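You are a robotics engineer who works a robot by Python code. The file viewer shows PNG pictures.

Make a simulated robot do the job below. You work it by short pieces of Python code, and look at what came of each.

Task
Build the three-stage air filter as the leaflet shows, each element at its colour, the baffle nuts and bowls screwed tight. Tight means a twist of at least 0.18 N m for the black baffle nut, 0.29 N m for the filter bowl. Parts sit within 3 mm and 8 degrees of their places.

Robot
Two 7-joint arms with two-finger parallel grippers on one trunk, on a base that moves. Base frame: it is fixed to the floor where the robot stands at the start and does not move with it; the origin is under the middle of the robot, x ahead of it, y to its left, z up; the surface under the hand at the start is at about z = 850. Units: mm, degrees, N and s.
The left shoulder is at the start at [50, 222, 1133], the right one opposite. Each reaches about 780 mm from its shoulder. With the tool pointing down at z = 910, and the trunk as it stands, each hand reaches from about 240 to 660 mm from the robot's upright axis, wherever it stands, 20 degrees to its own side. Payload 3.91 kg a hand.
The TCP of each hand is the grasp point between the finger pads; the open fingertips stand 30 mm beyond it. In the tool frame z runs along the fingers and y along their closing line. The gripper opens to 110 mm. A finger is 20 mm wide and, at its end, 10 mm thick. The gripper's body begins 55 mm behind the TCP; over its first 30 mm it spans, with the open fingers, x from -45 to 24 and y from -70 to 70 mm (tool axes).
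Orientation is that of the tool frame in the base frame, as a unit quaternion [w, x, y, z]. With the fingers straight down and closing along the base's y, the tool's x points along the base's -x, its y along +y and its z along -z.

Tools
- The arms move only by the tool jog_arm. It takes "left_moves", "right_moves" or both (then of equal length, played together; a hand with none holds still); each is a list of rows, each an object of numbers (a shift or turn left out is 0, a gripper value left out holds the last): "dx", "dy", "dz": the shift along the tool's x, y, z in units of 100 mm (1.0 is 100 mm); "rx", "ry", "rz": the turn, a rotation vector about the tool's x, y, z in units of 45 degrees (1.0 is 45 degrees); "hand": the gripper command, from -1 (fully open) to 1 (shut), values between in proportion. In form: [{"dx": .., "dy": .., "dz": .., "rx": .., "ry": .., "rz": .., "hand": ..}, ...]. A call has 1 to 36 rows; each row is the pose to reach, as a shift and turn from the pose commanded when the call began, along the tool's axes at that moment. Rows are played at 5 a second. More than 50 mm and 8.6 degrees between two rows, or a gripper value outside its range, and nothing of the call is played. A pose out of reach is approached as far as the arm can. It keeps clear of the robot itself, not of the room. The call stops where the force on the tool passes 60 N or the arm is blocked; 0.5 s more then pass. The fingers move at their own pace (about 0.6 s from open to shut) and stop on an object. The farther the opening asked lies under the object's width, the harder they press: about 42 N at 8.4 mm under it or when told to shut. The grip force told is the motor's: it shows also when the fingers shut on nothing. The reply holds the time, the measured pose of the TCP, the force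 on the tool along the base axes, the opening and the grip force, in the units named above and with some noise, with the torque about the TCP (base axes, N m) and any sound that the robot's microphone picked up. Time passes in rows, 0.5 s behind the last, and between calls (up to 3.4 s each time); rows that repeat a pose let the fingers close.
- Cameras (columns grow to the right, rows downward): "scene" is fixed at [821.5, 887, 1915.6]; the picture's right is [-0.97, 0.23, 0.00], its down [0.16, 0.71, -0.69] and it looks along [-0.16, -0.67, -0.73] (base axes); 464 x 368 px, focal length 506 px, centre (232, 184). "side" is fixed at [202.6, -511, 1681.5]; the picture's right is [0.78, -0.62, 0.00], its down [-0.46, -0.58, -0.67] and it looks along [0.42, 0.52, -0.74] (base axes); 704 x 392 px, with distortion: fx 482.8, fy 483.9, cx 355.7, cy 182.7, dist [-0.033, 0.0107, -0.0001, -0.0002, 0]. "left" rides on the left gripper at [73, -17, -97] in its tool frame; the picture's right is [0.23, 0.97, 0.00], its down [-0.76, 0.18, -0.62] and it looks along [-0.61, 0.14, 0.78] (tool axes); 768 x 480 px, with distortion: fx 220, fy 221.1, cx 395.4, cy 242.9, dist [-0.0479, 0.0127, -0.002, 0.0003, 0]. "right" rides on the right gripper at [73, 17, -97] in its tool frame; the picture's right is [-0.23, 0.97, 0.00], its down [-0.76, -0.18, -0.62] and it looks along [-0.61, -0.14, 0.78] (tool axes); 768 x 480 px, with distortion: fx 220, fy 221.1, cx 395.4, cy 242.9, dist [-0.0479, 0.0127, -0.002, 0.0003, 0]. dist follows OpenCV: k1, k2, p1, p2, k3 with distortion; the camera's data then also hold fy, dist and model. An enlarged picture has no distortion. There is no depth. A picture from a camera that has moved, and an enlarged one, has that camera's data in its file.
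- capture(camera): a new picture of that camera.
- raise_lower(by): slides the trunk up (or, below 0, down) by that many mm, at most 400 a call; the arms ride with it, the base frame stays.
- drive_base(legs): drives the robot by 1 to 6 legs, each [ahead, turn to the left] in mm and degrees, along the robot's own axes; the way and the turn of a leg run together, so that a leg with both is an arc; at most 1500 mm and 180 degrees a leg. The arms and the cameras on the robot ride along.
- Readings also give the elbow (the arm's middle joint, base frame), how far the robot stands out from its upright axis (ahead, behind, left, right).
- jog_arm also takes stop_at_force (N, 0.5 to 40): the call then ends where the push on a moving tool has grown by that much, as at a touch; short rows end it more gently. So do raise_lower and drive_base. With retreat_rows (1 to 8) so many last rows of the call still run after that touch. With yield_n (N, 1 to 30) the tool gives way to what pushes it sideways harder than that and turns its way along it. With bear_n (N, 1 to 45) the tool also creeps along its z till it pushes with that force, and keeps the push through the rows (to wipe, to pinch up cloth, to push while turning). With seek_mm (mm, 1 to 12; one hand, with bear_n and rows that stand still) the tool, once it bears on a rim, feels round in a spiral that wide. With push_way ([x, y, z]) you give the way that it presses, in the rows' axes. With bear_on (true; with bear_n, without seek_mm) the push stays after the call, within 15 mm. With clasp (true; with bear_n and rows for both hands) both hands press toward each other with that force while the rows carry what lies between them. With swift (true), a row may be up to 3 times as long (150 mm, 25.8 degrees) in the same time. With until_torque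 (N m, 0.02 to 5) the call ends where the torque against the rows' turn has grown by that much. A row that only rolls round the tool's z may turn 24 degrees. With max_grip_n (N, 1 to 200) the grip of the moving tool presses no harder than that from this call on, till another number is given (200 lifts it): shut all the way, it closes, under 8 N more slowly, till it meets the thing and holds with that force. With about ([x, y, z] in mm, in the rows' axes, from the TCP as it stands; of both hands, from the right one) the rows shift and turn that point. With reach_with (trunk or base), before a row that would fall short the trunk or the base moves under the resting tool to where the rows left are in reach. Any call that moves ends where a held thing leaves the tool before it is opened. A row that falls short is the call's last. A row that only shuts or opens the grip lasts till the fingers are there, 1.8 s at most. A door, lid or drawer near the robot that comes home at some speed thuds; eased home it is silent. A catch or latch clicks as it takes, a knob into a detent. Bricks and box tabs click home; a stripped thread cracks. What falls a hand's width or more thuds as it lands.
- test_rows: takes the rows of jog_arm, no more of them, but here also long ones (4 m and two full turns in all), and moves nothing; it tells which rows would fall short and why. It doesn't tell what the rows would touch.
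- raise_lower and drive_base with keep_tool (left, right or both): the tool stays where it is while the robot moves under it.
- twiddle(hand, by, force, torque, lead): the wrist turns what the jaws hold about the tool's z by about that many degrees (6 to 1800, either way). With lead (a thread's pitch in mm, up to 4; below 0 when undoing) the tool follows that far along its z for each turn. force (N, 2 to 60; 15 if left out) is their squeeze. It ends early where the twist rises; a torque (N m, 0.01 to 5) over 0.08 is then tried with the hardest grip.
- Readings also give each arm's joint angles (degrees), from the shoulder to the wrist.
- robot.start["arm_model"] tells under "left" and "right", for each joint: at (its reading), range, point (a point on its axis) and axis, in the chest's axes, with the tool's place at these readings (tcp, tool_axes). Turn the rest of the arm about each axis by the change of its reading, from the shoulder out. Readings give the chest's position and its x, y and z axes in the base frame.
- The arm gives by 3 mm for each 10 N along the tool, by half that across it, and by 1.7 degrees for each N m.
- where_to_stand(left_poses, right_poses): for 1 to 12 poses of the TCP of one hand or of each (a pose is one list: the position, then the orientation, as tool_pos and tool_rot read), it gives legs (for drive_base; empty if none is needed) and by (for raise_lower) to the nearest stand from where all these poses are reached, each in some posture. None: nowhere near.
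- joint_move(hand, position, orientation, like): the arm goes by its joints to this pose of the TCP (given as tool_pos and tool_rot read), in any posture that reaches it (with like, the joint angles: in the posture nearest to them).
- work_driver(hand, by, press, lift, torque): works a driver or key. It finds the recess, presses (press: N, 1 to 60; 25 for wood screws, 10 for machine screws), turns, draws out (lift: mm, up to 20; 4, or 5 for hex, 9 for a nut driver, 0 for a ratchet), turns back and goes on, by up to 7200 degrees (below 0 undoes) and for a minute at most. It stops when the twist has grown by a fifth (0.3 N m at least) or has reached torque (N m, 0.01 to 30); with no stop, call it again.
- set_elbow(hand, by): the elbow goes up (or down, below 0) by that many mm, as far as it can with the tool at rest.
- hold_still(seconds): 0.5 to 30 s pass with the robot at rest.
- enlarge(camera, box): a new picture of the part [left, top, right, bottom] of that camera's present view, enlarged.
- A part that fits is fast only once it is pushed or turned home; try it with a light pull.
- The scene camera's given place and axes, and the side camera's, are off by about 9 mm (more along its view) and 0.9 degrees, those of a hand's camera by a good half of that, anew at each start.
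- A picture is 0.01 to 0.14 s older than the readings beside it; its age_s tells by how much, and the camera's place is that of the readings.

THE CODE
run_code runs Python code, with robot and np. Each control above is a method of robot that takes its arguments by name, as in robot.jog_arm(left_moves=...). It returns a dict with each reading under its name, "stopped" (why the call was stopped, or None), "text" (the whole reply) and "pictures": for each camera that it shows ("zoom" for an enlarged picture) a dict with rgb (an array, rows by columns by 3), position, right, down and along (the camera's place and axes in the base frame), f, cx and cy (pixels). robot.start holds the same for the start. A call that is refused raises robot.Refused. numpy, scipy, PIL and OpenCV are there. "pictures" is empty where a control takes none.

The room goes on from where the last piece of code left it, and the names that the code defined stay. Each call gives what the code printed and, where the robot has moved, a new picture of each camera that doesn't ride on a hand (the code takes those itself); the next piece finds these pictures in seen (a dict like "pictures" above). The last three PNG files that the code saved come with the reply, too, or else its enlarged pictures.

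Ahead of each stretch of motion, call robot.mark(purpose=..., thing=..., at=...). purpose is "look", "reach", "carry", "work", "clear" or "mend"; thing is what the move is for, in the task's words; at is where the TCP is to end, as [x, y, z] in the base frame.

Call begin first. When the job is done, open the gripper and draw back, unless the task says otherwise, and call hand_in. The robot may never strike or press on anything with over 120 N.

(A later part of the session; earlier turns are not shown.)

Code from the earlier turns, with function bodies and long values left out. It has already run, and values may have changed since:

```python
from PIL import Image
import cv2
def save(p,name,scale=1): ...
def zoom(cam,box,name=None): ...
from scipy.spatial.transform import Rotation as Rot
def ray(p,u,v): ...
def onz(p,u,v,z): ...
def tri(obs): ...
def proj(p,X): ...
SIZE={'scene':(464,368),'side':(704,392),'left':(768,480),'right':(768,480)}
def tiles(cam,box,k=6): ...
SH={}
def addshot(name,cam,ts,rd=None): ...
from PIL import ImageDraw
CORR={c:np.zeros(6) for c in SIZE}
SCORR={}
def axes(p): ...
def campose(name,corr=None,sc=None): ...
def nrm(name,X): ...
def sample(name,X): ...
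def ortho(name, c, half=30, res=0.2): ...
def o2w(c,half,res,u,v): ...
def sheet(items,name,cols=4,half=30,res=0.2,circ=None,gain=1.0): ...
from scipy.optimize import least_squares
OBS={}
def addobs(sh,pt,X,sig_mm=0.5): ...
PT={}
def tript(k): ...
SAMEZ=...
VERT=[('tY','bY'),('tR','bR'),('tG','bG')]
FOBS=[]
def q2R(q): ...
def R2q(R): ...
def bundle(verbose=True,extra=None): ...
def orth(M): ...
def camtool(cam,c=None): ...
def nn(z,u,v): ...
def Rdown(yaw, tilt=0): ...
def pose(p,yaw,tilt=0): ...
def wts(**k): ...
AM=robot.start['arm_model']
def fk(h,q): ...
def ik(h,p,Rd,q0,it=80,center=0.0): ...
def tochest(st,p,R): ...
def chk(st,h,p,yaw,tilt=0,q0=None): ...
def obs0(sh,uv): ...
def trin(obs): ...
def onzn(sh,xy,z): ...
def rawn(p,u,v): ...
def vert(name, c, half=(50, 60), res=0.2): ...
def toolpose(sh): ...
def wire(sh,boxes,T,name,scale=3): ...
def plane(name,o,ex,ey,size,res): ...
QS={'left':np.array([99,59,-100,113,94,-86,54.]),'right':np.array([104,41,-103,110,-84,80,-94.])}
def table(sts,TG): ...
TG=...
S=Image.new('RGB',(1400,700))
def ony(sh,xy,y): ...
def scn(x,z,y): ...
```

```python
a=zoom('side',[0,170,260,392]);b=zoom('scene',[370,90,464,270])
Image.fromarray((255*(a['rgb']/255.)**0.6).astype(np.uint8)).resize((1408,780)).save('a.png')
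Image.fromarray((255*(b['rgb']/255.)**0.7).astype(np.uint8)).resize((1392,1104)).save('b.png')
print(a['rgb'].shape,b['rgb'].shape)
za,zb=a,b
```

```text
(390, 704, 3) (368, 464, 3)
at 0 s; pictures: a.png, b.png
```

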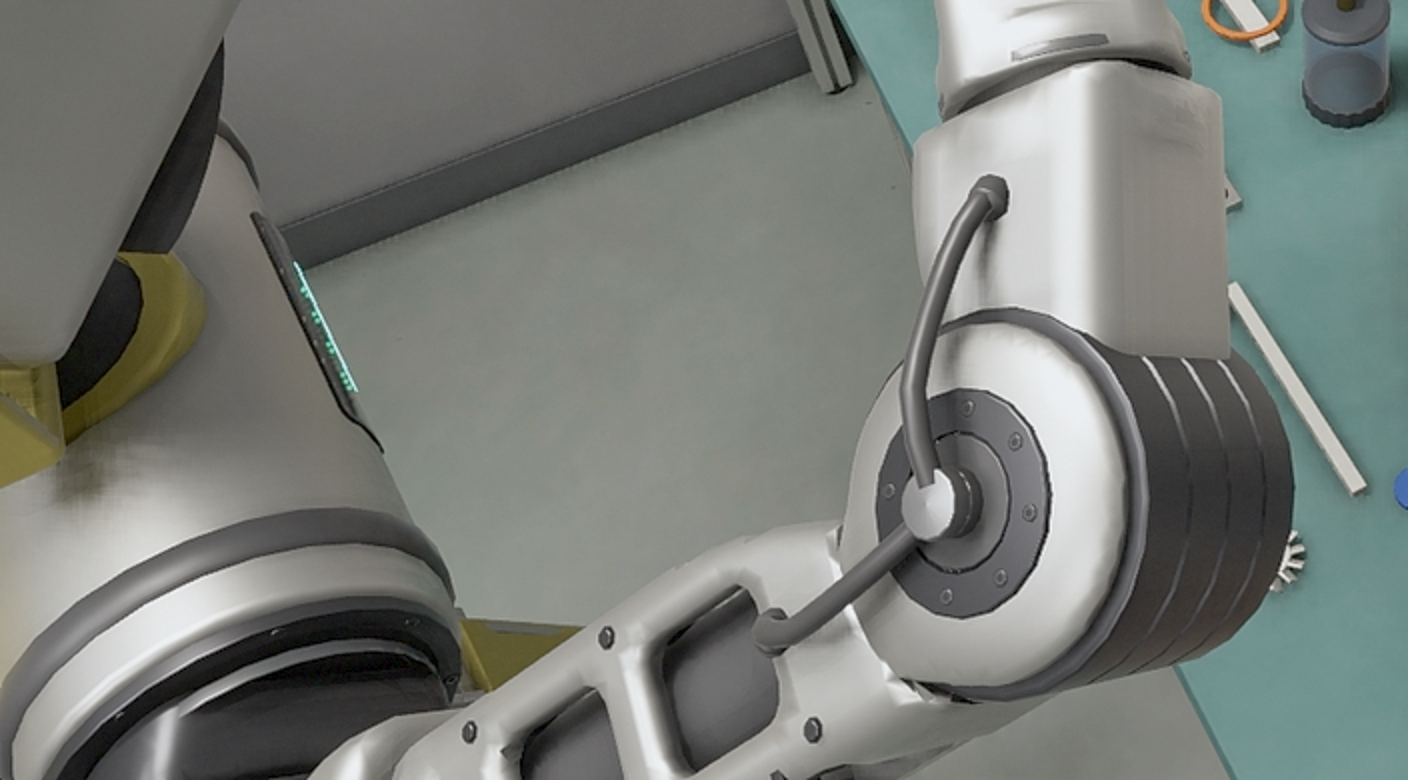

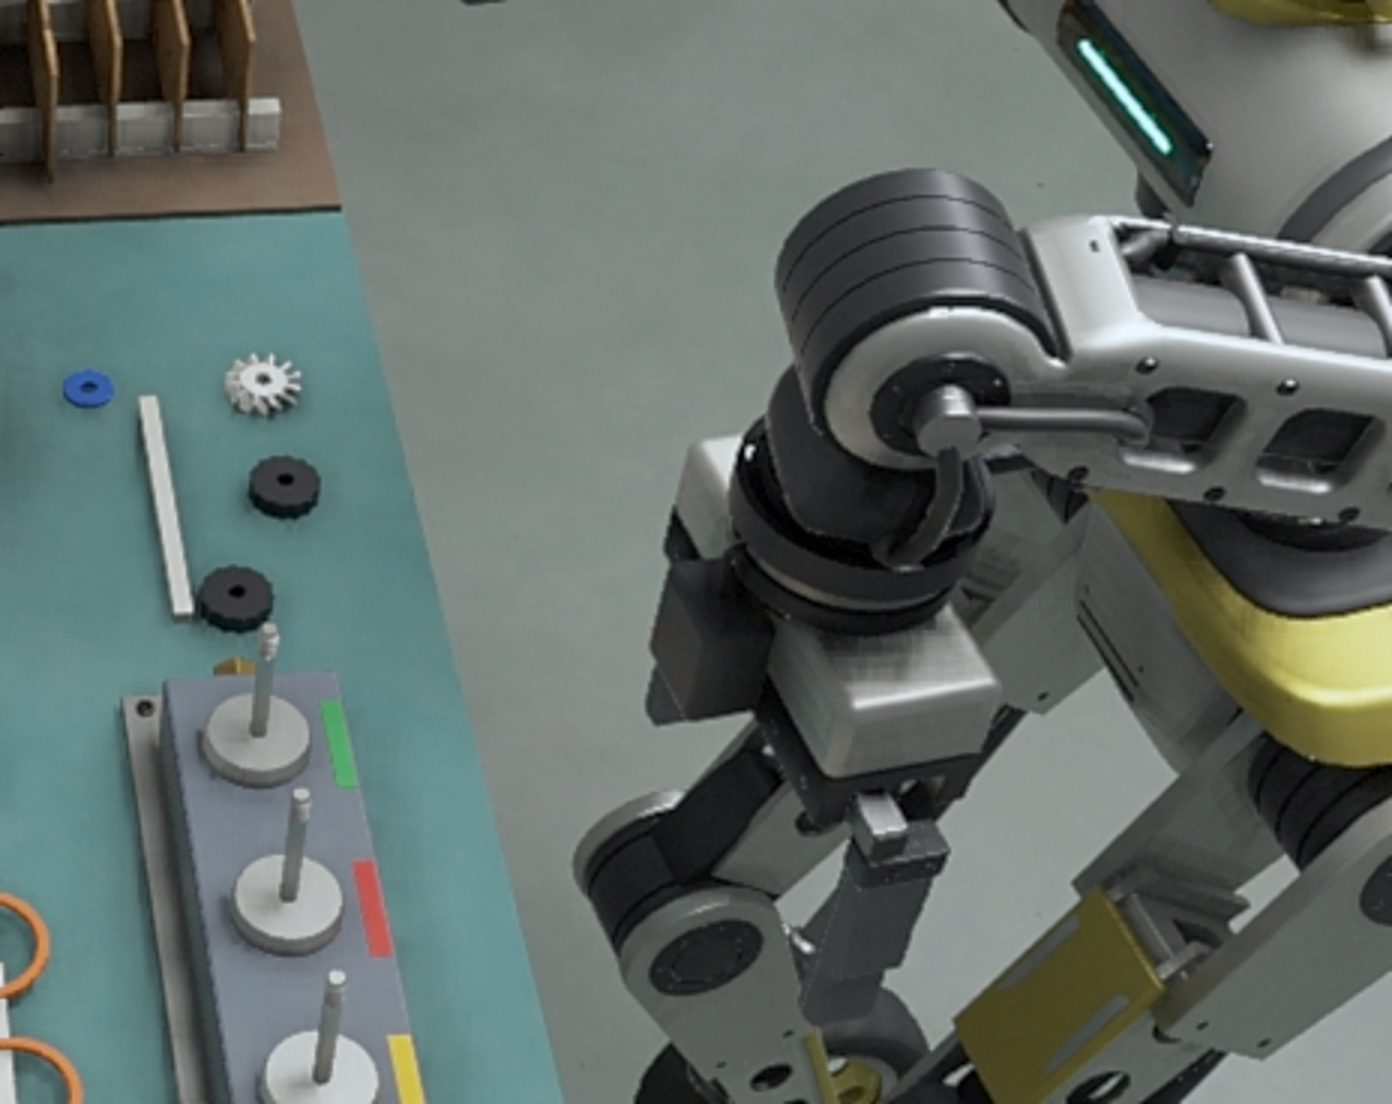

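```python
def simlegs(st,legs):
    x,y,a=st[0],st[1],np.radians(st[2])
    for L,t in legs:
        t=np.radians(t)
        if abs(t)<1e-6: x+=L*np.cos(a);y+=L*np.sin(a)
        else: x+=L/t*(np.sin(a+t)-np.sin(a));y-=L/t*(np.cos(a+t)-np.cos(a))
        a+=t
    return np.array([x,y,np.degrees(a)])
s=least_squares(lambda v:simlegs([1.3,0.4,0],[[20,v[0]],[v[1],0],[40,-11-v[0]]])[:2]-[160,135],[45,150])
legs=[[20,round(s.x[0],1)],[round(s.x[1],1),0],[40,round(-11-s.x[0],1)]];print(legs,simlegs([1.3,0.4,0],legs))
LAST=dict(robot.start)
def show(r,hs=('left','right')):
    global LAST
    LAST={**LAST,**{k:v for k,v in r.items() if k!='pictures'}}
    print('t',r.get('t'),'stopped:',r['stopped'],'| base',r.get('robot x, y, heading'),'chest',r.get('chest position'))
    for h in hs:
        if h+'_tool_pos' in r:
            R=q2R(r[h+'_tool_rot']);yaw=np.degrees(np.arctan2(-R[1,0],-R[0,0]));lean=np.degrees(np.arcsin(R[:2,2]))
            print(' ',h,r[h+'_tool_pos'],'yaw %.1f lean'%yaw,lean,'F',r[h+'_force'],'M',r[h+'_moment'],'w',r[h+'_grip_width'],'g',r[h+'_grip_force'],'q',np.round(r[h+'_joint angles']).astype(int).tolist())
    known=('t','left_','right_','trunk travel','robot x','stands out','chest ')
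    for l in r['text'].split('\n'):
        if not (l.startswith(known[1:]) or l.startswith('t:')): print('  >',l)
robot.mark(purpose='reach',thing='O-ring',at=[653,267,1100])
r=robot.drive_base(legs=legs);print(r['text']);show(r)
```

```text
[[20, np.float64(47.6)], [np.float64(155.2), 0], [40, np.float64(-58.6)]] [160.1 134.9 -11. ]
t: 6.1
left_tool_pos: [672.0, 412.9, 1199.7]
left_tool_rot: [-0.001, 0.094, 0.996, 0.0]
left_force: [0.2, 0.1, 0.3]
left_moment: [-0.01, -0.04, 0.03]
left_grip_width: 110.0
left_grip_force: 0.0
left_joint angles: [-28.3, 136.6, 38.1, 72.5, 128.4, -101.0, 13.1]
left_elbow: [407.4, 511.5, 1324.8]
right_tool_pos: [530.3, -32.4, 1232.1]
right_tool_rot: [0.001, 0.095, 0.995, -0.001]
right_force: [-0.6, -0.3, 0.1]
right_moment: [0.0, 0.01, -0.01]
right_grip_width: 110.2
right_grip_force: 0.0
right_joint angles: [128.5, 24.7, -87.5, 82.7, -55.8, 111.2, -114.4]
right_elbow: [365.4, -240.5, 1305.4]
trunk travel left (down, up): [-375.0, 107.0]
robot x, y, heading: [162.9, 134.3, -10.9]
stands out: [492.0, 293.0, 489.0, 390.0]
chest position: [163.3, 134.4, 1133.1]
chest axes: [[0.982, -0.1888, 0.0003], [0.1888, 0.982, -0.0004], [-0.0002, 0.0005, 1.0]]
t 6.1 stopped: None | base [162.9, 134.3, -10.9] chest [163.3, 134.4, 1133.1]
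  left [672.0, 412.9, 1199.7] yaw -10.8 lean [-0.1  0. ] F [0.2, 0.1, 0.3] M [-0.01, -0.04, 0.03] w 110.0 g 0.0 q [-28, 137, 38, 72, 128, -101, 13]
  right [530.3, -32.4, 1232.1] yaw -10.9 lean [ 0.1 -0.1] F [-0.6, -0.3, 0.1] M [0.0, 0.01, -0.01] w 110.2 g 0.0 q [128, 25, -88, 83, -56, 111, -114]
at 6 s; pictures: scene, side
```

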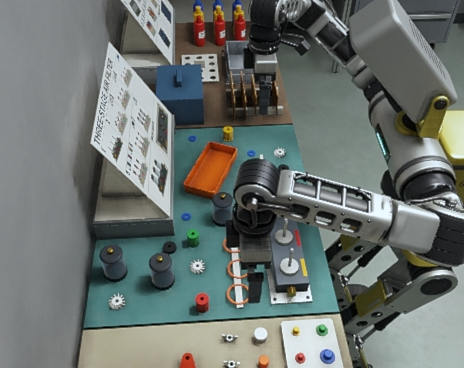

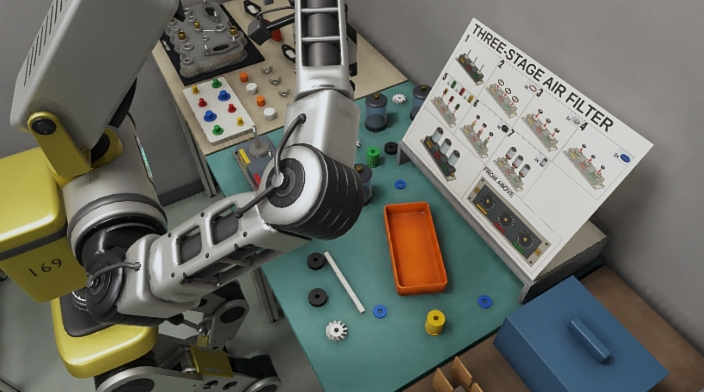

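```python
from scipy.ndimage import map_coordinates, gaussian_filter
from scipy.optimize import minimize
def fitc(sh,c,radii,search=2.0,res=None,ang=None,free_r=False,blur=None):
    radii=np.atleast_1d(radii).astype(float);res=res or max(0.06,radii.max()/150)
    half=radii.max()+search+2.5;n=int(round(2*half/res));half=n*res/2
    im=ortho(sh,c,half,res).astype(np.float32);valid=(im.sum(2)>0)
    im=np.sqrt(im+8);s=(blur or 0.22)/res
    gu=np.stack([gaussian_filter(im[...,k],s,order=(0,1)) for k in range(3)],-1)/res
    gv=np.stack([gaussian_filter(im[...,k],s,order=(1,0)) for k in range(3)],-1)/res
    a=np.radians(np.arange(0,360,3) if ang is None else ang);ca,sa=np.cos(a),np.sin(a);m=n/2-0.5
    def score(du,dv,dr=0):
        t=0
        for r in radii+dr:
            u=(m+(du+r*ca)/res).astype(np.float32)[None];v=(m+(dv+r*sa)/res).astype(np.float32)[None]
            g=cv2.remap(gu,u,v,cv2.INTER_LINEAR)[0]*ca[:,None]+cv2.remap(gv,u,v,cv2.INTER_LINEAR)[0]*sa[:,None]
            t+=np.sqrt(np.linalg.norm(g,axis=1)+0.02).mean()
        return t/len(radii)
    g=np.arange(-search,search+1e-6,0.2)
    _,du,dv=max((score(u,v),u,v) for u in g for v in g)
    if free_r:
        o=minimize(lambda x:-score(*x),[du,dv,0],method='Nelder-Mead',options=dict(initial_simplex=np.array([[du,dv,0],[du+.15,dv,0],[du,dv+.15,0],[du,dv,.15]]),xatol=0.01,fatol=1e-5))
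    else:
        o=minimize(lambda x:-score(*x),[du,dv],method='Nelder-Mead',options=dict(initial_simplex=np.array([[du,dv],[du+.15,dv],[du,dv+.15]]),xatol=0.01,fatol=1e-5))
    X=np.array([c[0]-o.x[1],c[1]-o.x[0],c[2]])
    return (X,-o.fun,radii[0]+o.x[2]) if free_r else (X,-o.fun)
RAD=dict(w=12.7,e=15.1,t=3.0,r=28.1,v=11.7,n=4.7,s=4.3)
def rad(k): return (21.8 if k[1] in 'GRY' else 5.8) if k[0]=='b' else RAD.get(k[0])
def around(cam,name,pts,mm=30,k=6,rd=None):
    # sharp tiles round the given points only
    p=robot.capture(camera=cam)['pictures'][cam];W,H=SIZE[cam];ts=[]
    SH[name]=dict(cam=cam,tiles=[p],rd=rd or dict(LAST),raw=p)
    o,R=campose(name)
    for X in pts:
        X=np.array(X,float);Y=(X-o)@R
        if Y[2]<20: continue
        u,v=proj(p,p['position']+axes(p)@Y)[0]
        if not(0<u<W and 0<v<H): continue
        s=max(2*mm*p['f']/Y[2]*np.linalg.norm(Y)/Y[2],H/k)
        # skip if an earlier tile holds it
        n=Y[:2]/Y[2];ok=False
        for t in ts:
            uu=n*t['f']+[t['cx'],t['cy']];mg=mm*t['f']/Y[2]*np.linalg.norm(Y)/Y[2]
            if mg<uu[0]<W-mg and mg<uu[1]<H-mg: ok=True
        if ok: continue
        h=min(s,H);w=h*W/H;x=min(max(u-w/2,0),W-w);y=min(max(v-h/2,0),H-h)
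        ts.append(zoom(cam,[int(x),int(y),int(x+w),int(y+h)]))
    SH[name]['tiles']=ts;return p
for k in list(PT):
    for sh in('sc0','sd0','l0','r0'):
        if (sh,k) in OBS and rad(k):
            X,s,rr=fitc(sh,PT[k],rad(k),1.0,free_r=True);print(sh,k,(X-PT[k])[:2].round(2).tolist(),'r %.2f s %.2f'%(rr,s),end=' | ')
    print()
pl=around('left','l1',PT.values());pr=around('right','r1',PT.values())
save(pl,'a.png',1.5);save(pr,'b.png',1.5)
print(toolpose('l1')[0],toolpose('r1')[0])
```

```text
sc0 b1 [-0.13, 0.12] r 5.82 s 2.35 | sd0 b1 [0.31, 0.48] r 5.91 s 2.41 | l0 b1 [0.12, -0.26] r 5.98 s 2.36 | r0 b1 [0.43, -0.06] r 5.92 s 2.69 | 
sc0 b2 [0.41, 0.0] r 5.85 s 2.46 | sd0 b2 [0.55, 0.03] r 5.97 s 1.99 | 
sc0 b3 [-0.2, 0.52] r 5.92 s 2.45 | sd0 b3 [-0.26, 0.44] r 6.02 s 1.86 | 
sc0 bG [-0.19, -0.33] r 21.75 s 2.13 | l0 bG [0.1, -0.31] r 21.74 s 2.17 | r0 bG [0.32, 0.4] r 21.73 s 2.88 | 
sc0 bR [-0.14, -0.23] r 21.78 s 2.64 | l0 bR [0.14, -0.17] r 21.74 s 2.51 | r0 bR [0.35, 0.51] r 21.70 s 2.26 | 
sc0 bY [-0.24, -0.41] r 21.79 s 2.89 | l0 bY [0.04, -0.24] r 21.74 s 2.71 | r0 bY [0.21, 0.46] r 21.70 s 1.63 | 
sc0 eG [-0.28, 0.91] r 15.15 s 1.68 | sd0 eG [-0.27, 0.18] r 15.38 s 2.03 | r0 eG [-0.2, 0.3] r 15.42 s 2.24 | 
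sc0 eR [0.15, 0.16] r 15.38 s 2.19 | sd0 eR [-0.26, -0.63] r 15.33 s 2.53 | l0 eR [-0.59, 0.01] r 15.27 s 2.14 | 
sc0 eY [0.12, 0.24] r 15.56 s 2.20 | sd0 eY [0.17, 0.38] r 15.39 s 2.66 | r0 eY [0.1, 0.14] r 15.40 s 2.55 | 



sc0 n1 [0.3, 0.51] r 4.20 s 2.10 | l0 n1 [0.23, -0.38] r 4.83 s 1.90 | r0 n1 [0.5, 0.29] r 4.96 s 2.42 | 
sc0 n2 [0.28, 0.45] r 4.26 s 2.15 | l0 n2 [0.19, -0.37] r 4.83 s 1.80 | r0 n2 [0.38, 0.3] r 4.97 s 2.32 | 
sc0 n3 [-0.1, -0.03] r 4.34 s 2.29 | sd0 n3 [0.23, 0.32] r 4.79 s 1.89 | r0 n3 [0.66, 0.22] r 4.80 s 1.84 | 
sc0 rA [-0.02, -0.19] r 28.34 s 2.37 | l0 rA [0.35, 0.1] r 28.39 s 2.35 | r0 rA [0.51, 0.64] r 28.38 s 2.67 | 
sc0 rB [0.1, 0.28] r 28.41 s 2.36 | sd0 rB [0.43, 0.92] r 28.26 s 2.13 | 
sc0 rC [0.09, 0.22] r 28.33 s 2.29 | sd0 rC [0.35, 0.95] r 28.29 s 2.52 | l0 rC [0.3, 0.29] r 28.40 s 2.12 | 
l0 sA [0.57, -0.91] r 4.15 s 3.02 | r0 sA [1.07, 0.41] r 4.28 s 3.93 | 
sc0 sB [-0.35, -0.78] r 4.31 s 2.66 | r0 sB [0.45, 0.22] r 4.29 s 3.47 | 
sc0 sC [-0.31, -0.68] r 4.23 s 3.32 | l0 sC [-0.13, -0.13] r 4.44 s 4.13 | r0 sC [-0.01, 1.14] r 4.07 s 2.36 | 
sc0 sD [-0.11, -0.48] r 4.17 s 3.23 | l0 sD [0.43, 0.06] r 4.26 s 3.13 | 
sc0 tG [-0.22, -0.55] r 3.08 s 2.66 | l0 tG [0.21, -0.48] r 2.95 s 1.85 | r0 tG [0.58, 0.48] r 2.97 s 2.68 | 
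sc0 tR [-0.2, -0.4] r 3.02 s 2.65 | l0 tR [0.32, -0.25] r 2.98 s 2.46 | r0 tR [0.56, 0.68] r 2.96 s 2.00 | 
sc0 tY [-0.31, -0.49] r 3.03 s 2.87 | l0 tY [0.24, -0.22] r 2.98 s 2.68 | r0 tY [0.5, 0.8] r 2.93 s 1.39 | 
sc0 v1 [0.28, 0.28] r 11.95 s 2.06 | r0 v1 [0.31, -0.01] r 11.77 s 2.55 | 
sc0 v2 [-0.23, 0.29] r 11.91 s 2.43 | sd0 v2 [-0.1, 0.38] r 11.93 s 2.23 | 
sc0 v3 [0.62, 0.56] r 11.91 s 2.57 | sd0 v3 [0.48, 0.3] r 11.98 s 2.10 | 
sc0 w1 [0.23, 0.33] r 12.87 s 1.76 | sd0 w1 [0.01, 0.42] r 12.80 s 2.32 | l0 w1 [0.04, -0.18] r 12.96 s 2.24 | r0 w1 [-0.03, 0.09] r 12.68 s 2.23 | 
sc0 w2 [0.12, -0.18] r 12.93 s 1.78 | sd0 w2 [-0.07, 0.05] r 12.77 s 2.27 | l0 w2 [-0.05, -0.4] r 12.99 s 2.14 | r0 w2 [0.28, -0.21] r 12.95 s 2.10 | 
sc0 w3 [0.21, 0.13] r 12.93 s 1.95 | sd0 w3 [0.14, 0.16] r 12.94 s 2.23 | l0 w3 [-0.11, 0.3] r 12.93 s 2.09 | r0 w3 [0.21, 0.27] r 12.95 s 2.27 | 
[ 672.7  412.1 1201.5] [ 530.1  -31.6 1231.8]
at 6 s; pictures: a.png, b.png
```

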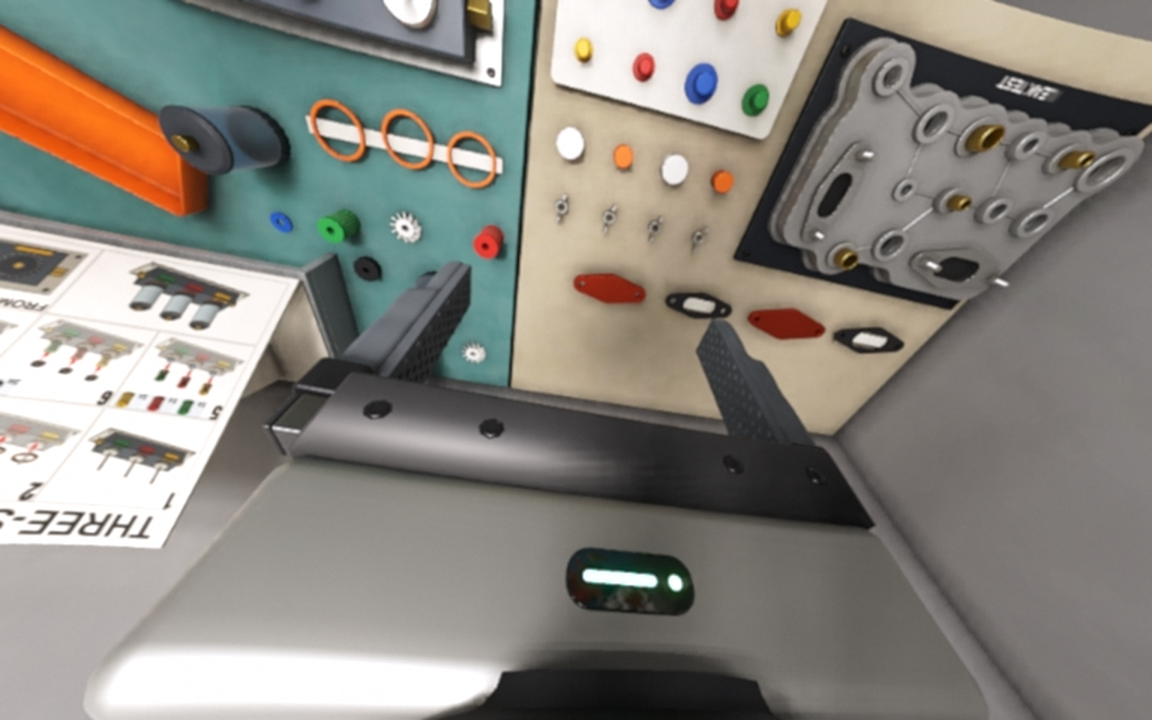

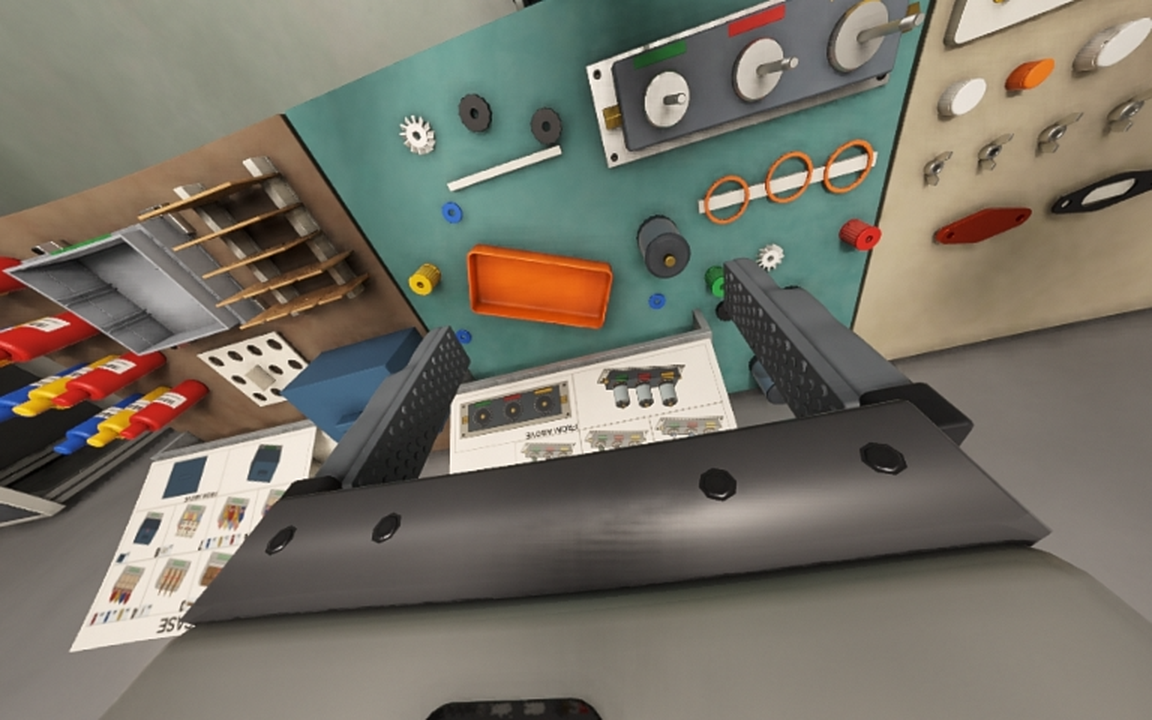

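```python
RAD.update(w=12.9,e=15.4,t=3.0,r=28.35,v=11.9,n=4.9,s=4.27)
def rad(k): return (21.75 if k[1] in 'GRY' else 5.92) if k[0]=='b' else RAD.get(k[0])
def auto(sh,ks,search=2.0,sig=0.2,minscore=1.5,verbose=True):
    out={}
    for k in ks:
        if not rad(k): continue
        X,s=fitc(sh,PT[k],rad(k),search);out[k]=((X-PT[k])[:2].round(2).tolist(),round(float(s),1))
        if s>minscore: addobs(sh,k,X,sig)
    if verbose: print(sh,out)
for sh in('sc0','sd0','l0','r0'):
    auto(sh,[k for (s,k) in list(OBS) if s==sh and not(sh=='sc0' and k[0]=='n') and (sh,k)!=('sc0','eG')],1.2,verbose=False)
bundle(1)
auto('l1',['rA','rB','rC','b1','w3','eG','eR','v2','v3','n3','sD'],3.5)
auto('r1',['rA','rB','rC','b1','w3','w1','eY','eR','v2','v1','n1','n2','sA','sB','bG','bR','bY','tG','tR','tY'],2.6)
bundle(2);print({k:(np.degrees(v[:3]).round(3).tolist(),v[3:].round(2).tolist()) for k,v in SCORR.items()})
```

```text
scene [0.47, 0.47, -0.06] [-2.7  5.2 -8.3] sd [0.04, 0.06, 0.06] [1.5 1.  1.8]
side [-0.41, -0.02, 0.69] [0.8 5.5 1.4] sd [0.07, 0.08, 0.07] [1.5 1.4 1.4]
left [-0.19, 0.09, -0.27] [-0.2  3.1 -5.3] sd [0.07, 0.08, 0.08] [0.3 0.3 0.5]
right [0.42, 0.18, 0.84] [ 2.7 -0.3 13.4] sd [0.08, 0.08, 0.08] [0.3 0.3 0.4]
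sc0 {'w1': 0.1, 'w2': 0.1, 'w3': 0.1, 'n1': 0.7, 'n2': 0.6, 'n3': 0.5, 'v1': 0.1, 'v2': 0.1, 'v3': 0.0, 'eR': 0.1, 'eG': 0.4, 'eY': 0.1, 'b1': 0.2, 'b2': 0.0, 'b3': 0.0, 'tY': 0.0, 'tR': 0.1, 'tG': 0.1, 'sB': 0.0, 'sC': 0.2, 'sD': 0.0, 'rA': 0.1, 'rB': 0.0, 'rC': 0.0, 'lY': 0.1, 'lR': 0.4, 'lG': 0.1, 'bY': 0.0, 'bR': 0.0, 'bG': 0.1}
r0 {'w1': 0.2, 'w2': 0.1, 'w3': 0.1, 'n1': 0.1, 'n2': 0.1, 'n3': 0.1, 'v1': 0.0, 'eG': 0.0, 'eY': 0.1, 'b1': 0.1, 'tY': 1.2, 'tR': 0.0, 'tG': 0.1, 'sA': 0.2, 'sB': 0.0, 'sC': 0.0, 'rA': 0.0, 'lY': 0.2, 'lR': 0.2, 'lG': 0.3, 'bY': 0.0, 'bR': 0.0, 'bG': 0.0}
l0 {'w1': 0.0, 'w2': 0.0, 'w3': 0.0, 'n1': 0.0, 'n2': 0.0, 'eR': 0.0, 'b1': 0.0, 'tY': 0.1, 'tR': 0.0, 'tG': 0.1, 'sA': 0.1, 'sC': 0.1, 'sD': 0.0, 'rA': 0.1, 'rC': 0.0, 'lY': 0.5, 'lR': 0.1, 'lG': 0.2, 'bY': 0.0, 'bR': 0.0, 'bG': 0.0}
sd0 {'w1': 0.1, 'w2': 0.0, 'w3': 0.0, 'n3': 0.1, 'v2': 0.1, 'v3': 0.1, 'eR': 0.0, 'eG': 0.0, 'eY': 0.1, 'b1': 0.0, 'b2': 0.0, 'b3': 0.0, 'rB': 0.0, 'rC': 0.0}
l1 {'rA': ([2.58, 0.16], 2.7), 'rB': ([2.49, -0.03], 2.7), 'rC': ([2.36, -0.2], 2.7), 'b1': ([2.2, -0.63], 2.5), 'w3': ([2.38, -0.87], 2.2), 'eG': ([2.57, -0.43], 2.0), 'eR': ([2.88, 0.01], 2.3), 'v2': ([2.67, -0.32], 2.5), 'v3': ([3.43, -0.71], 2.1), 'n3': ([2.91, -0.87], 1.7), 'sD': ([2.56, 0.6], 3.9)}
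r1 {'rA': ([0.48, 0.6], 2.9), 'rB': ([0.61, 0.51], 2.9), 'rC': ([0.62, 0.54], 2.8), 'b1': ([0.58, 0.65], 3.0), 'w3': ([0.73, 0.78], 2.1), 'w1': ([1.03, 0.96], 2.3), 'eY': ([0.91, 1.25], 2.7), 'eR': ([0.42, 0.65], 2.8), 'v2': ([0.63, 0.69], 2.6), 'v1': ([1.23, 0.97], 2.9), 'n1': ([1.07, 0.74], 2.9), 'n2': ([0.86, 0.69], 2.9), 'sA': ([0.95, 0.38], 4.8), 'sB': ([0.58, 0.49], 4.3), 'bG': ([0.6, 0.39], 4.2), 'bR': ([0.52, 0.31], 3.5), 'bY': ([0.46, 0.33], 2.7), 'tG': ([0.49, 0.33], 3.8), 'tR': ([0.42, 0.24], 3.3), 'tY': ([0.42, 0.37], 2.6)}
scene [0.45, 0.5, -0.01] [ -4.2   5.3 -10.7] sd [0.03, 0.06, 0.05] [1.3 0.9 1.4]
side [-0.43, 0.02, 0.73] [0.9 5.4 0.1] sd [0.06, 0.07, 0.06] [1.3 1.2 1.2]
left [-0.14, 0.1, -0.25] [-0.2  3.1 -5. ] sd [0.06, 0.07, 0.06] [0.3 0.3 0.4]
right [0.44, 0.1, 0.88] [ 2.8 -0.2 13.4] sd [0.06, 0.07, 0.06] [0.2 0.2 0.4]
b1 [639.   23.4 946. ] [0.5 0.4 0.6]
b2 [825.2 184.2 946. ] [0.7 0.5 0.6]
b3 [936.6 133.7 946. ] [0.8 0.6 0.6]
bG [495.8  71.3 907.5] [0.4 0.3 0.6]
bR [510.2 160.  907.5] [0.4 0.3 0.6]
bY [524.6 248.7 907.4] [0.4 0.3 0.6]
eG [731.7  85.3 887.8] [0.6 0.4 0.7]
eR [745.2 278.3 887.7] [0.6 0.4 0.7]
eY [ 548.1 -300.5  887.8] [0.6 0.7 0.7]
lG [459.9  76.9 896.9] [0.5 0.5 0.7]
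lR [474.4 165.5 896.9] [0.5 0.4 0.7]
lY [489.  254.  896.9] [0.5 0.5 0.7]
n1 [ 419.2 -120.5  860.5] [0.4 0.5 0.7]
n2 [464.3 -53.4 860.6] [0.4 0.4 0.7]
n3 [795.4  90.8 860.5] [0.6 0.5 0.7]
rA [654.2 268.1 859.7] [0.5 0.4 0.7]
rB [636.2 197.8 859.8] [0.5 0.3 0.7]
rC [630.2 120.3 859.9] [0.5 0.3 0.7]
sA [446.7  18.6 859.1] [0.4 0.4 0.7]
sB [525.6   5.9 859.1] [0.4 0.4 0.7]
sC [494.6 314.3 859. ] [0.4 0.4 0.7]
sD [573.6 301.5 859.1] [0.5 0.4 0.7]
tG [495.8  71.3 972.8] [0.4 0.3 0.6]
tR [510.2 160.  972.8] [0.4 0.3 0.6]
tY [524.6 248.6 972.7] [0.4 0.3 0.6]
v1 [ 406.9 -195.2  856.8] [0.5 0.6 0.7]
v2 [735.3 164.3 856.8] [0.6 0.4 0.7]
v3 [940.9 218.9 856.8] [0.8 0.6 0.7]
w1 [ 493.4 -215.   851.6] [0.5 0.6 0.8]
w2 [ 659.3 -325.5  851.6] [0.7 0.8 0.8]
w3 [735.1  -7.3 851.7] [0.6 0.5 0.8]
sc0 {'w1': 0.1, 'w2': 0.0, 'w3': 0.1, 'n1': 0.7, 'n2': 0.6, 'n3': 0.5, 'v1': 0.0, 'v2': 0.1, 'v3': 0.0, 'eR': 0.0, 'eG': 0.5, 'eY': 0.1, 'b1': 0.2, 'b2': 0.0, 'b3': 0.0, 'tY': 0.0, 'tR': 0.0, 'tG': 0.1, 'sB': 0.1, 'sC': 0.1, 'sD': 0.1, 'rA': 0.1, 'rB': 0.1, 'rC': 0.0, 'lY': 0.2, 'lR': 0.4, 'lG': 0.1, 'bY': 0.1, 'bR': 0.0, 'bG': 0.1}
r0 {'w1': 0.3, 'w2': 0.1, 'w3': 0.1, 'n1': 0.1, 'n2': 0.1, 'n3': 0.0, 'v1': 0.1, 'eG': 0.0, 'eY': 0.1, 'b1': 0.0, 'tY': 1.3, 'tR': 0.0, 'tG': 0.1, 'sA': 0.2, 'sB': 0.1, 'sC': 0.0, 'rA': 0.0, 'lY': 0.2, 'lR': 0.2, 'lG': 0.3, 'bY': 0.0, 'bR': 0.0, 'bG': 0.0}
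l0 {'w1': 0.1, 'w2': 0.0, 'w3': 0.0, 'n1': 0.0, 'n2': 0.0, 'eR': 0.0, 'b1': 0.1, 'tY': 0.0, 'tR': 0.0, 'tG': 0.0, 'sA': 0.1, 'sC': 0.1, 'sD': 0.2, 'rA': 0.1, 'rC': 0.0, 'lY': 0.5, 'lR': 0.1, 'lG': 0.2, 'bY': 0.0, 'bR': 0.0, 'bG': 0.0}
sd0 {'w1': 0.1, 'w2': 0.0, 'w3': 0.1, 'n3': 0.1, 'v2': 0.1, 'v3': 0.1, 'eR': 0.0, 'eG': 0.0, 'eY': 0.1, 'b1': 0.0, 'b2': 0.0, 'b3': 0.1, 'rB': 0.0, 'rC': 0.0}
l1 {'rA': 0.0, 'rB': 0.0, 'rC': 0.0, 'b1': 0.1, 'w3': 0.1, 'eG': 0.0, 'eR': 0.1, 'v2': 0.0, 'v3': 0.1, 'n3': 0.1, 'sD': 0.1}
r1 {'rA': 0.0, 'rB': 0.0, 'rC': 0.0, 'b1': 0.1, 'w3': 0.1, 'w1': 0.0, 'eY': 0.0, 'eR': 0.1, 'v2': 0.0, 'v1': 0.1, 'n1': 0.0, 'n2': 0.0, 'sA': 0.1, 'sB': 0.1, 'bG': 0.0, 'bR': 0.0, 'bY': 0.0, 'tG': 0.1, 'tR': 0.0, 'tY': 0.0}
{'l0': ([-0.065, -0.033, 0.013], [0.4, 0.39, 0.09]), 'r0': ([-0.018, 0.04, 0.007], [0.01, -0.04, 0.28]), 'l1': ([0.082, 0.05, -0.008], [-0.19, -0.74, -0.09]), 'r1': ([0.007, -0.054, 0.003], [-0.15, 0.38, -0.2])}
at 6 s; pictures: none, as the robot has not moved
```

```python
import inspect
SPRI=np.r_[[np.radians(0.12)]*3,0.8,0.8,0.8]
def bundle(verbose=True):
    cams=list(CORR);shots=[s for s in SH if SH[s]['cam'] in('left','right') and any(k[0]==s for k in OBS)]
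    names=sorted({k for _,k in OBS})
    x0=np.concatenate([CORR[c] for c in cams]+[SCORR.get(s,np.zeros(6)) for s in shots]+[PT[k] for k in names])
    nc=6*len(cams);ns=6*len(shots);by={}
    for (sh,k),(xy,s) in OBS.items(): by.setdefault(sh,[]).append((names.index(k),xy,s))
    by={sh:(np.array([a[0] for a in v]),np.array([a[1] for a in v]),np.array([a[2] for a in v])) for sh,v in by.items()}
    def un(x): return {c:x[6*i:6*i+6] for i,c in enumerate(cams)},{s:x[nc+6*i:nc+6*i+6] for i,s in enumerate(shots)},x[nc+ns:].reshape(-1,3)
    def f(x,det=False):
        C,S,P=un(x);r=[];D={}
        for sh,(ix,xy,s) in by.items():
            o,R=campose(sh,C[SH[sh]['cam']],S.get(sh,np.zeros(6)));Y=(P[ix]-o)@R
            e=(Y[:,:2]/Y[:,2:]-xy);r.append((e/s[:,None]).ravel())
            if det: D[sh]={names[i]:round(float(np.linalg.norm(ee)*yy[2]),2) for i,ee,yy in zip(ix,e,Y) if np.linalg.norm(ee)*yy[2]>0.25}
        if det: return D
        for c in cams:
            k=1 if c in('scene','side') else 0.6
            r.append(C[c]/np.r_[[np.radians(0.6*k)]*3,5*k,5*k,12*k])
        for s in shots: r.append(S[s]/SPRI)
        I={k:P[i] for i,k in enumerate(names)}
        for g in SAMEZ:
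            z=np.array([I[k][2] for k in g if k in I])
            if len(z)>1: r.append((z-z.mean())/0.1)
        for a,b in VERT: r.append((I[a]-I[b])[:2]/0.1)
        r.append([(np.linalg.norm(I['bY']-I['bG'])-180)/0.1])
        for cam,xy,Xt,s in FOBS:
            o,R=camtool(cam,C[cam]);Y=(Xt-o)@R;r.append((Y[:2]/Y[2]-xy)/s)
        return np.concatenate(r)
    res=least_squares(f,x0,x_scale='jac',loss='soft_l1',f_scale=2.0)
    C,S,P=un(res.x);CORR.update({k:v.copy() for k,v in C.items()});SCORR.update({k:v.copy() for k,v in S.items()})
    for i,k in enumerate(names): PT[k]=P[i].copy()
    if verbose:
        sd=np.sqrt(np.diag(np.linalg.inv(res.jac.T@res.jac)))
        for i,c in enumerate(cams): print(c,np.degrees(C[c][:3]).round(2).tolist(),C[c][3:].round(2).tolist(),'sd',np.degrees(sd[6*i:6*i+3]).round(2).tolist(),sd[6*i+3:6*i+6])
        if verbose>1: print({k:PT[k].round(1).tolist() for k in names})
        print({k:v for k,v in f(res.x,True).items() if v})
OBS.pop(('r0','tY'),None)
bundle(2)
print({k:(np.degrees(v[:3]).round(3).tolist(),v[3:].round(2).tolist()) for k,v in SCORR.items()})
# bench height: where the lower edges of the parts fit
sheet([(sh,np.r_[PT[k][:2],z],'%s z%.1f'%(k,z),[r]) for k,sh,r in(('w1','l0',13),('eR','r1',15.5),('b1','l0',28)) for z in(847,848,849,850)],'a.png',half=32,res=0.18,gain=1.5)
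st=[163,134,-10.9,1133]
for yaw in(46,-64,81):
    print(yaw,[ (chk(st,'left',p,yaw,0,QS['left'])[0].round(0)) for p in([654,268,1060],[654,268,885],[524,248,930],[496,71,930])])
```

```text
scene [0.45, 0.49, -0.03] [-4.4, 5.74, -12.32] sd [0.03, 0.07, 0.07] [1.5 0.9 1.1]
side [-0.42, 0.01, 0.71] [1.37, 5.83, -0.94] sd [0.06, 0.08, 0.07] [1.5 1.2 1.1]
left [-0.15, 0.11, -0.26] [-0.21, 3.12, -5.09] sd [0.09, 0.1, 0.1] [0.3 0.3 0.5]
right [0.45, 0.13, 0.85] [2.73, -0.2, 13.38] sd [0.09, 0.1, 0.09] [0.3 0.3 0.4]
{'b1': [639.3, 23.3, 945.5], 'b2': [825.8, 184.4, 945.5], 'b3': [937.4, 133.9, 945.5], 'bG': [496.0, 71.3, 906.9], 'bR': [510.3, 160.1, 906.9], 'bY': [524.7, 248.9, 906.9], 'eG': [732.1, 85.4, 887.2], 'eR': [745.6, 278.6, 887.2], 'eY': [548.4, -301.1, 887.2], 'lG': [460.0, 76.8, 896.3], 'lR': [474.5, 165.6, 896.3], 'lY': [489.0, 254.2, 896.3], 'n1': [419.3, -120.9, 859.9], 'n2': [464.4, -53.7, 859.9], 'n3': [796.0, 90.9, 859.9], 'rA': [654.5, 268.4, 859.2], 'rB': [636.5, 198.0, 859.2], 'rC': [630.5, 120.4, 859.2], 'sA': [446.8, 18.4, 858.5], 'sB': [525.8, 5.7, 858.4], 'sC': [494.7, 314.6, 858.4], 'sD': [573.8, 301.8, 858.5], 'tG': [496.0, 71.3, 972.4], 'tR': [510.3, 160.1, 972.4], 'tY': [524.7, 248.9, 972.4], 'v1': [406.9, -195.7, 856.2], 'v2': [735.8, 164.4, 856.2], 'v3': [941.7, 219.2, 856.2], 'w1': [493.6, -215.5, 851.0], 'w2': [659.8, -326.1, 851.0], 'w3': [735.7, -7.4, 851.1]}
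{'sc0': {'n1': 0.66, 'n2': 0.63, 'n3': 0.52, 'eG': 0.5, 'lR': 0.44}, 'r0': {'lG': 0.31}, 'l0': {'lY': 0.54}}
{'l0': ([-0.038, -0.031, 0.019], [0.82, 0.49, 0.14]), 'r0': ([-0.029, 0.035, 0.018], [-0.39, -0.05, 0.25]), 'l1': ([0.05, 0.091, -0.007], [0.02, -0.94, -0.19]), 'r1': ([0.028, -0.07, 0.009], [-0.23, 0.81, -0.11])}
46 [array([112.,  47., -99.,  96., 106., -96., 105.]), array([ 84.,  49., -92.,  99.,  85., -84., 107.]), array([ 93.,  54., -96., 129.,  89., -86., 132.]), array([  97.,   16., -100.,  111.,   94.,  -80.,  151.])]
-64 [array([112.,  47., -98.,  96., 106., -97.,  -5.]), array([ 84.,  49., -93.,  99.,  85., -83.,  -2.]), array([ 93.,  54., -96., 129.,  89., -86.,  22.]), array([ 96.,  16., -98., 111.,  93., -82.,  41.])]
81 [array([ 114.,   47., -102.,   96.,  107.,  -95.,  140.]), array([ 83.,  49., -91.,  99.,  84., -84., 142.]), array([ 92.,  54., -95., 129.,  89., -86., 167.]), array([ 130.,    1., -131.,  111.,  125.,  -46.,  172.])]
at 6 s; pictures: a.png
```

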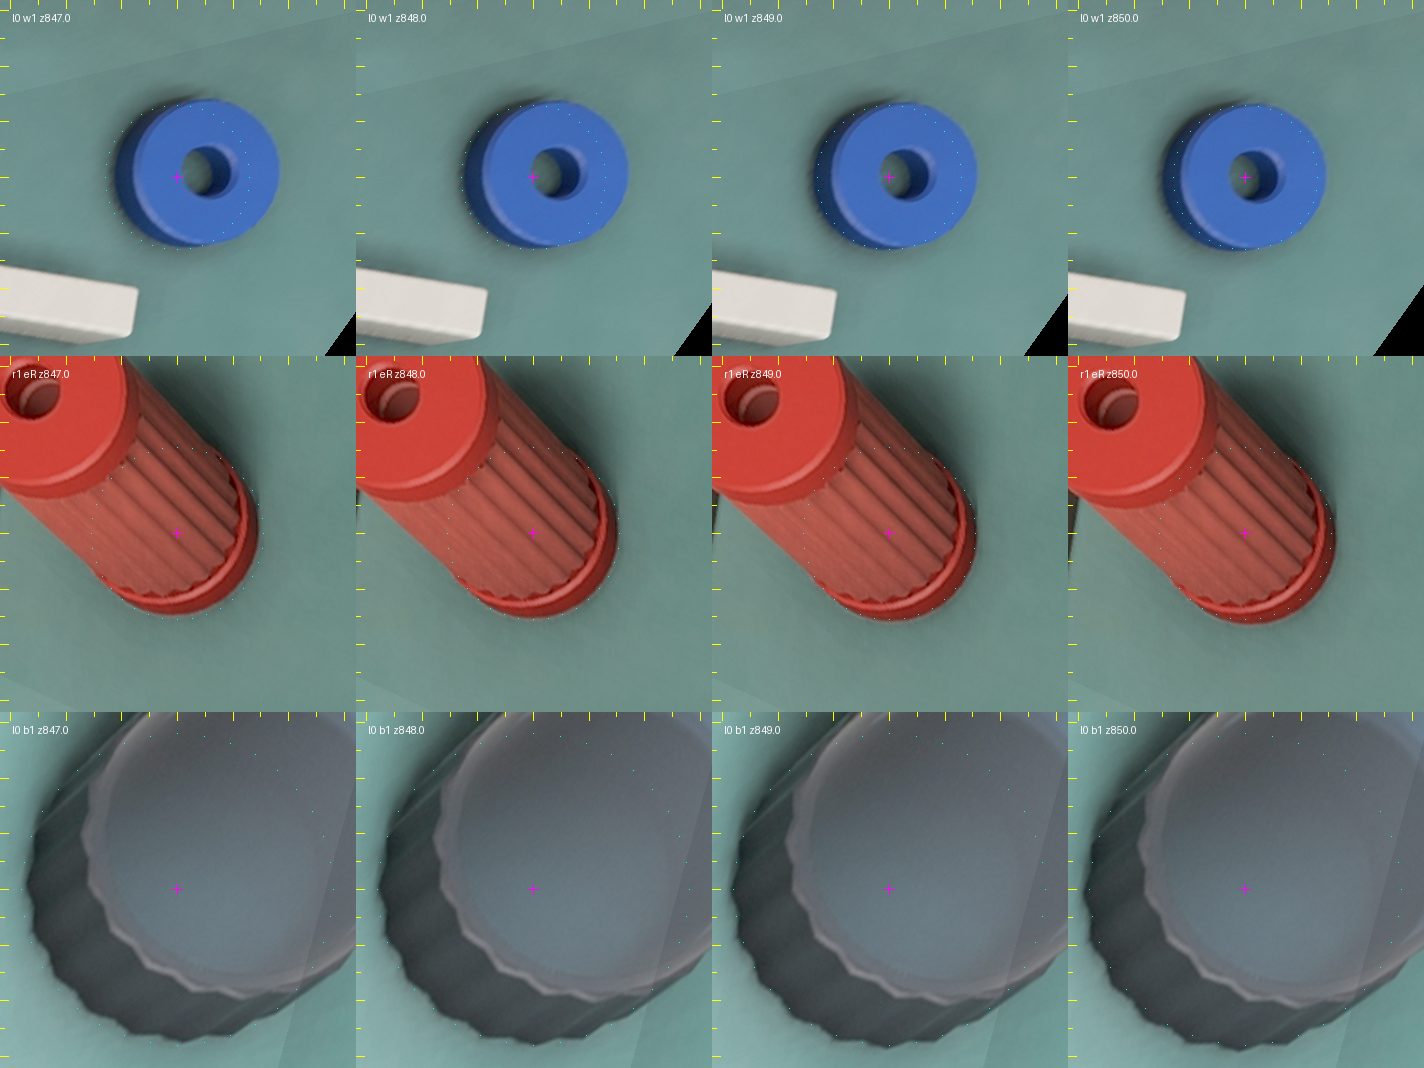

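```python
ZT=848.2
def stand(): 
    c=LAST['chest position'];return [c[0],c[1],LAST['robot x, y, heading'][2],c[2]]
def fkw(h,q,st=None):
    st=st or stand();x,R,P,A=fk(h,q);Rz=Rot.from_euler('z',st[2],degrees=True).as_matrix();o=np.array([st[0],st[1],st[3]])
    return o+Rz@x,Rz@R,o+P@Rz.T
qa=np.array(LAST['left_joint angles'])
for seed in (QS['left'],np.array([105,58,-107,113,-84,83,-127.])):
  for z in(1080,):
    qb,e,m=chk(stand(),'left',[654,268,z],-75,0,seed);print(qb,e,m)
    for s in np.linspace(0,1,9):
        x,R,P=fkw('left',qa+(qb-qa)*s);print('  ',x,R[:,2],'elbow',P[3])
```

```text
[114.6  46.  -98.4  93.9 107.7 -98.2 -16.1] 0.0001255355525774766 16.761639497446723
   [ 672.5  413.2 1201.2] [ 0. -0. -1.] elbow [ 409.6  512.4 1323.5]
   [ 635.4  521.8 1200.8] [ 0.1 -0.1 -1. ] elbow [ 349.2  568.2 1304.4]
   [ 601.5  584.4 1156.7] [ 0.1 -0.2 -1. ] elbow [ 309.7  609.  1256.6]
   [ 592.  591. 1093.] [ 0.1 -0.4 -0.9] elbow [ 301.5  630.9 1196.1]
   [ 607.8  546.6 1039.9] [ 0.  -0.5 -0.9] elbow [ 325.5  632.7 1142.4]
   [ 633.3  469.5 1016.6] [-0.1 -0.5 -0.9] elbow [ 372.9  616.1 1112.8]
   [ 651.4  383.5 1023.1] [-0.2 -0.4 -0.9] elbow [ 428.   585.2 1117.5]
   [ 656.1  311.2 1047.5] [-0.1 -0.3 -1. ] elbow [ 472.5  545.2 1157.1]
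   [ 654.  268. 1080.] [ 0. -0. -1.] elbow [ 490.9  501.4 1222.7]
[  97.6   45.2  -74.6   94.   -82.8  110.3 -172. ] 74.53968937111091 0.0
   [ 672.5  413.2 1201.2] [ 0. -0. -1.] elbow [ 409.6  512.4 1323.5]
   [ 732.8  568.4 1237.2] [ 0.6  0.2 -0.8] elbow [ 355.1  566.7 1302.9]
   [ 751.7  682.6 1275.2] [ 0.8  0.4 -0.4] elbow [ 318.4  606.9 1257. ]
   [ 765.7  700.4 1291.1] [1.  0.3 0. ] elbow [ 308.3  629.2 1198.3]
   [ 782.8  610.  1282.8] [ 0.9 -0.1  0.3] elbow [ 327.   632.3 1142.6]
   [ 769.4  448.2 1247.8] [ 0.7 -0.7  0.3] elbow [ 369.   617.1 1104.8]
   [ 711.   298.5 1178.6] [ 0.2 -1.  -0.1] elbow [ 423.   586.3 1095.2]
   [ 656.6  238.8 1097.6] [-0.1 -0.7 -0.7] elbow [ 474.2  544.2 1117.5]
   [ 653.9  268.  1080. ] [ 0.  0. -1.] elbow [ 508.5  495.5 1167.8]
at 6 s; pictures: none, as the robot has not moved
```

```python
qb,e,m=chk(stand(),'left',[654,268,1080],-75,0,QS['left'])
robot.mark(purpose='reach',thing='O-ring',at=[654.5,268.4,882])
r=robot.joint_move(hand='left',position=[654.5,268.4,1080],orientation=R2q(Rdown(-75)),like=[float(a) for a in qb]);show(r)
```

```text
t 11.1 stopped: None | base [162.9, 134.3, -10.9] chest [163.7, 133.9, 1132.0]
  left [654.4, 266.9, 1079.4] yaw -75.0 lean [ 0.1 -0.1] F [-1.1, 0.3, -0.6] M [0.02, 0.03, -0.03] w 110.0 g 0.0 q [112, 46, -94, 94, 106, -100, -16]
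  right [531.1, -32.7, 1231.7] yaw -10.9 lean [0. 0.] F [-0.2, -0.8, 0.9] M [-0.04, -0.02, 0.02] w 110.2 g 0.2 q [129, 25, -88, 83, -56, 111, -114]
at 11 s; pictures: scene, side
```

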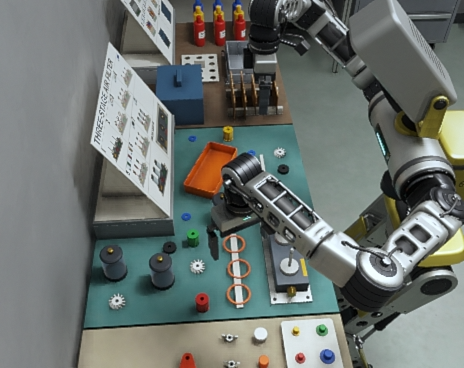

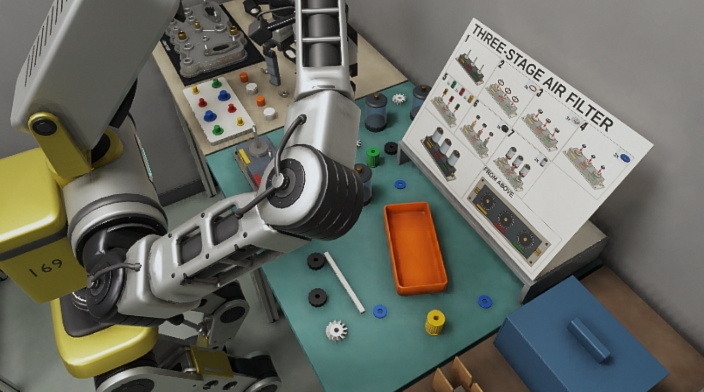

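```python
LM={k for k in PT if rad(k)}
NS=[10]
def occl(h,Xt,w):
    # is a point (tool frame) hidden from the hand camera by the hand itself?
    o,_=camtool(h);P=o+np.linspace(0.02,0.98,120)[:,None]*(Xt-o) if np.linalg.norm(Xt-o)<170 else o+np.linspace(5,170,120)[:,None]*(Xt-o)/np.linalg.norm(Xt-o)
    f=(np.abs(P[:,0])<11)&(np.abs(P[:,1])>w/2-0.5)&(np.abs(P[:,1])<w/2+np.where(P[:,2]>5,11,17))&(P[:,2]<30.5)
    b=(np.abs(P[:,0])<24.5)&(np.abs(P[:,1])<52)&(P[:,2]<-50)
    return bool((f|b).any())
def desc(p,R):
    return '%s yaw %.2f lean %s'%(np.round(p,2).tolist(),np.degrees(np.arctan2(-R[1,0],-R[0,0])),np.degrees(np.arcsin(R[:2,2])).round(2).tolist())
def locate(h,nmax=7,skip=(),extra=(),search=3.0,add=True,only=None):
    NS[0]+=1;name='%s%d'%(h[0],NS[0]);w=LAST[h+'_grip_width']
    p=robot.capture(camera=h)['pictures'][h];SH[name]=dict(cam=h,tiles=[p]);tp,tR=toolpose(name);o,R=campose(name);c=[]
    for k in (only or LM):
        if k in skip: continue
        Y=(PT[k]-o)@R
        if Y[2]<30: continue
        ring=[PT[k]+rad(k)*np.array([np.cos(a),np.sin(a),0]) for a in np.arange(8)*np.pi/4]
        uv=proj(p,p['position']+(np.array(ring)-o)@R@axes(p).T)
        vis=np.mean([(5<u<763 and 5<v<475) and not occl(h,(X-tp)@tR,w) for X,(u,v) in zip(ring,uv)])
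        d=PT[k]-o;el=-d[2]/np.linalg.norm(d)
        if vis>=0.75 and el>0.42: c.append((np.linalg.norm(d)/vis**2,k))
    ks=[k for _,k in sorted(c)[:nmax]]
    raw=around(h,name,list(extra)+[PT[k] for k in ks],mm=32)
    def solve(ob):
        def f(s):
            o,R=campose(name,None,s);r=[s/SPRI]
            for k,(xy,sg) in ob.items():
                Y=(PT[k]-o)@R;r.append((Y[:2]/Y[2]-xy)/sg)
            return np.concatenate(r)
        s=least_squares(f,SCORR.get(name,np.zeros(6)),x_scale=SPRI,loss='cauchy',f_scale=2.5);SCORR[name]=s.x
        return {k:float(np.linalg.norm(s.fun[6+2*i:8+2*i]))*0.15 for i,k in enumerate(ob)},s
    for srch in(search,0.8):
        ob={};sc={};o,_=campose(name)
        for k in ks:
            X,s=fitc(name,PT[k],rad(k),srch);sc[k]=s
            if s>1.35: ob[k]=(nrm(name,X),0.15/np.linalg.norm(X-o))
        e,s=solve(ob)
    bad=[k for k in e if e[k]>0.45]
    ob={k:v for k,v in ob.items() if k not in bad};e2,s=solve(ob)
    if add:
        for k,v in ob.items(): OBS[(name,k)]=v
    p2,R2=toolpose(name)
    print(name,'used',{k:(round(e2[k],2),round(float(sc[k]),1)) for k in ob},'bad',bad,'\n   tool',desc(p2,R2),' (given',np.round(tp,1),')')
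    LOC[h]=(p2,R2,name);return name
LOC={}
n=locate('left',10);save(SH[n]['raw'],'a.png',1.5)
```

```text
l11 used {'tY': (0.01, 4.0), 'tR': (0.05, 3.8), 'bY': (0.03, 3.4), 'eR': (0.07, 2.3), 'sD': (0.21, 4.0), 'rA': (0.12, 2.8), 'bR': (0.02, 3.2), 'sC': (0.16, 3.3), 'rB': (0.05, 2.6), 'v2': (0.1, 2.4)} bad [] 
   tool [654.57, 267.9, 1080.28] yaw -74.92 lean [0.06, -0.03]  (given [ 654.5  267.2 1081.6] )
at 11 s; pictures: a.png
```

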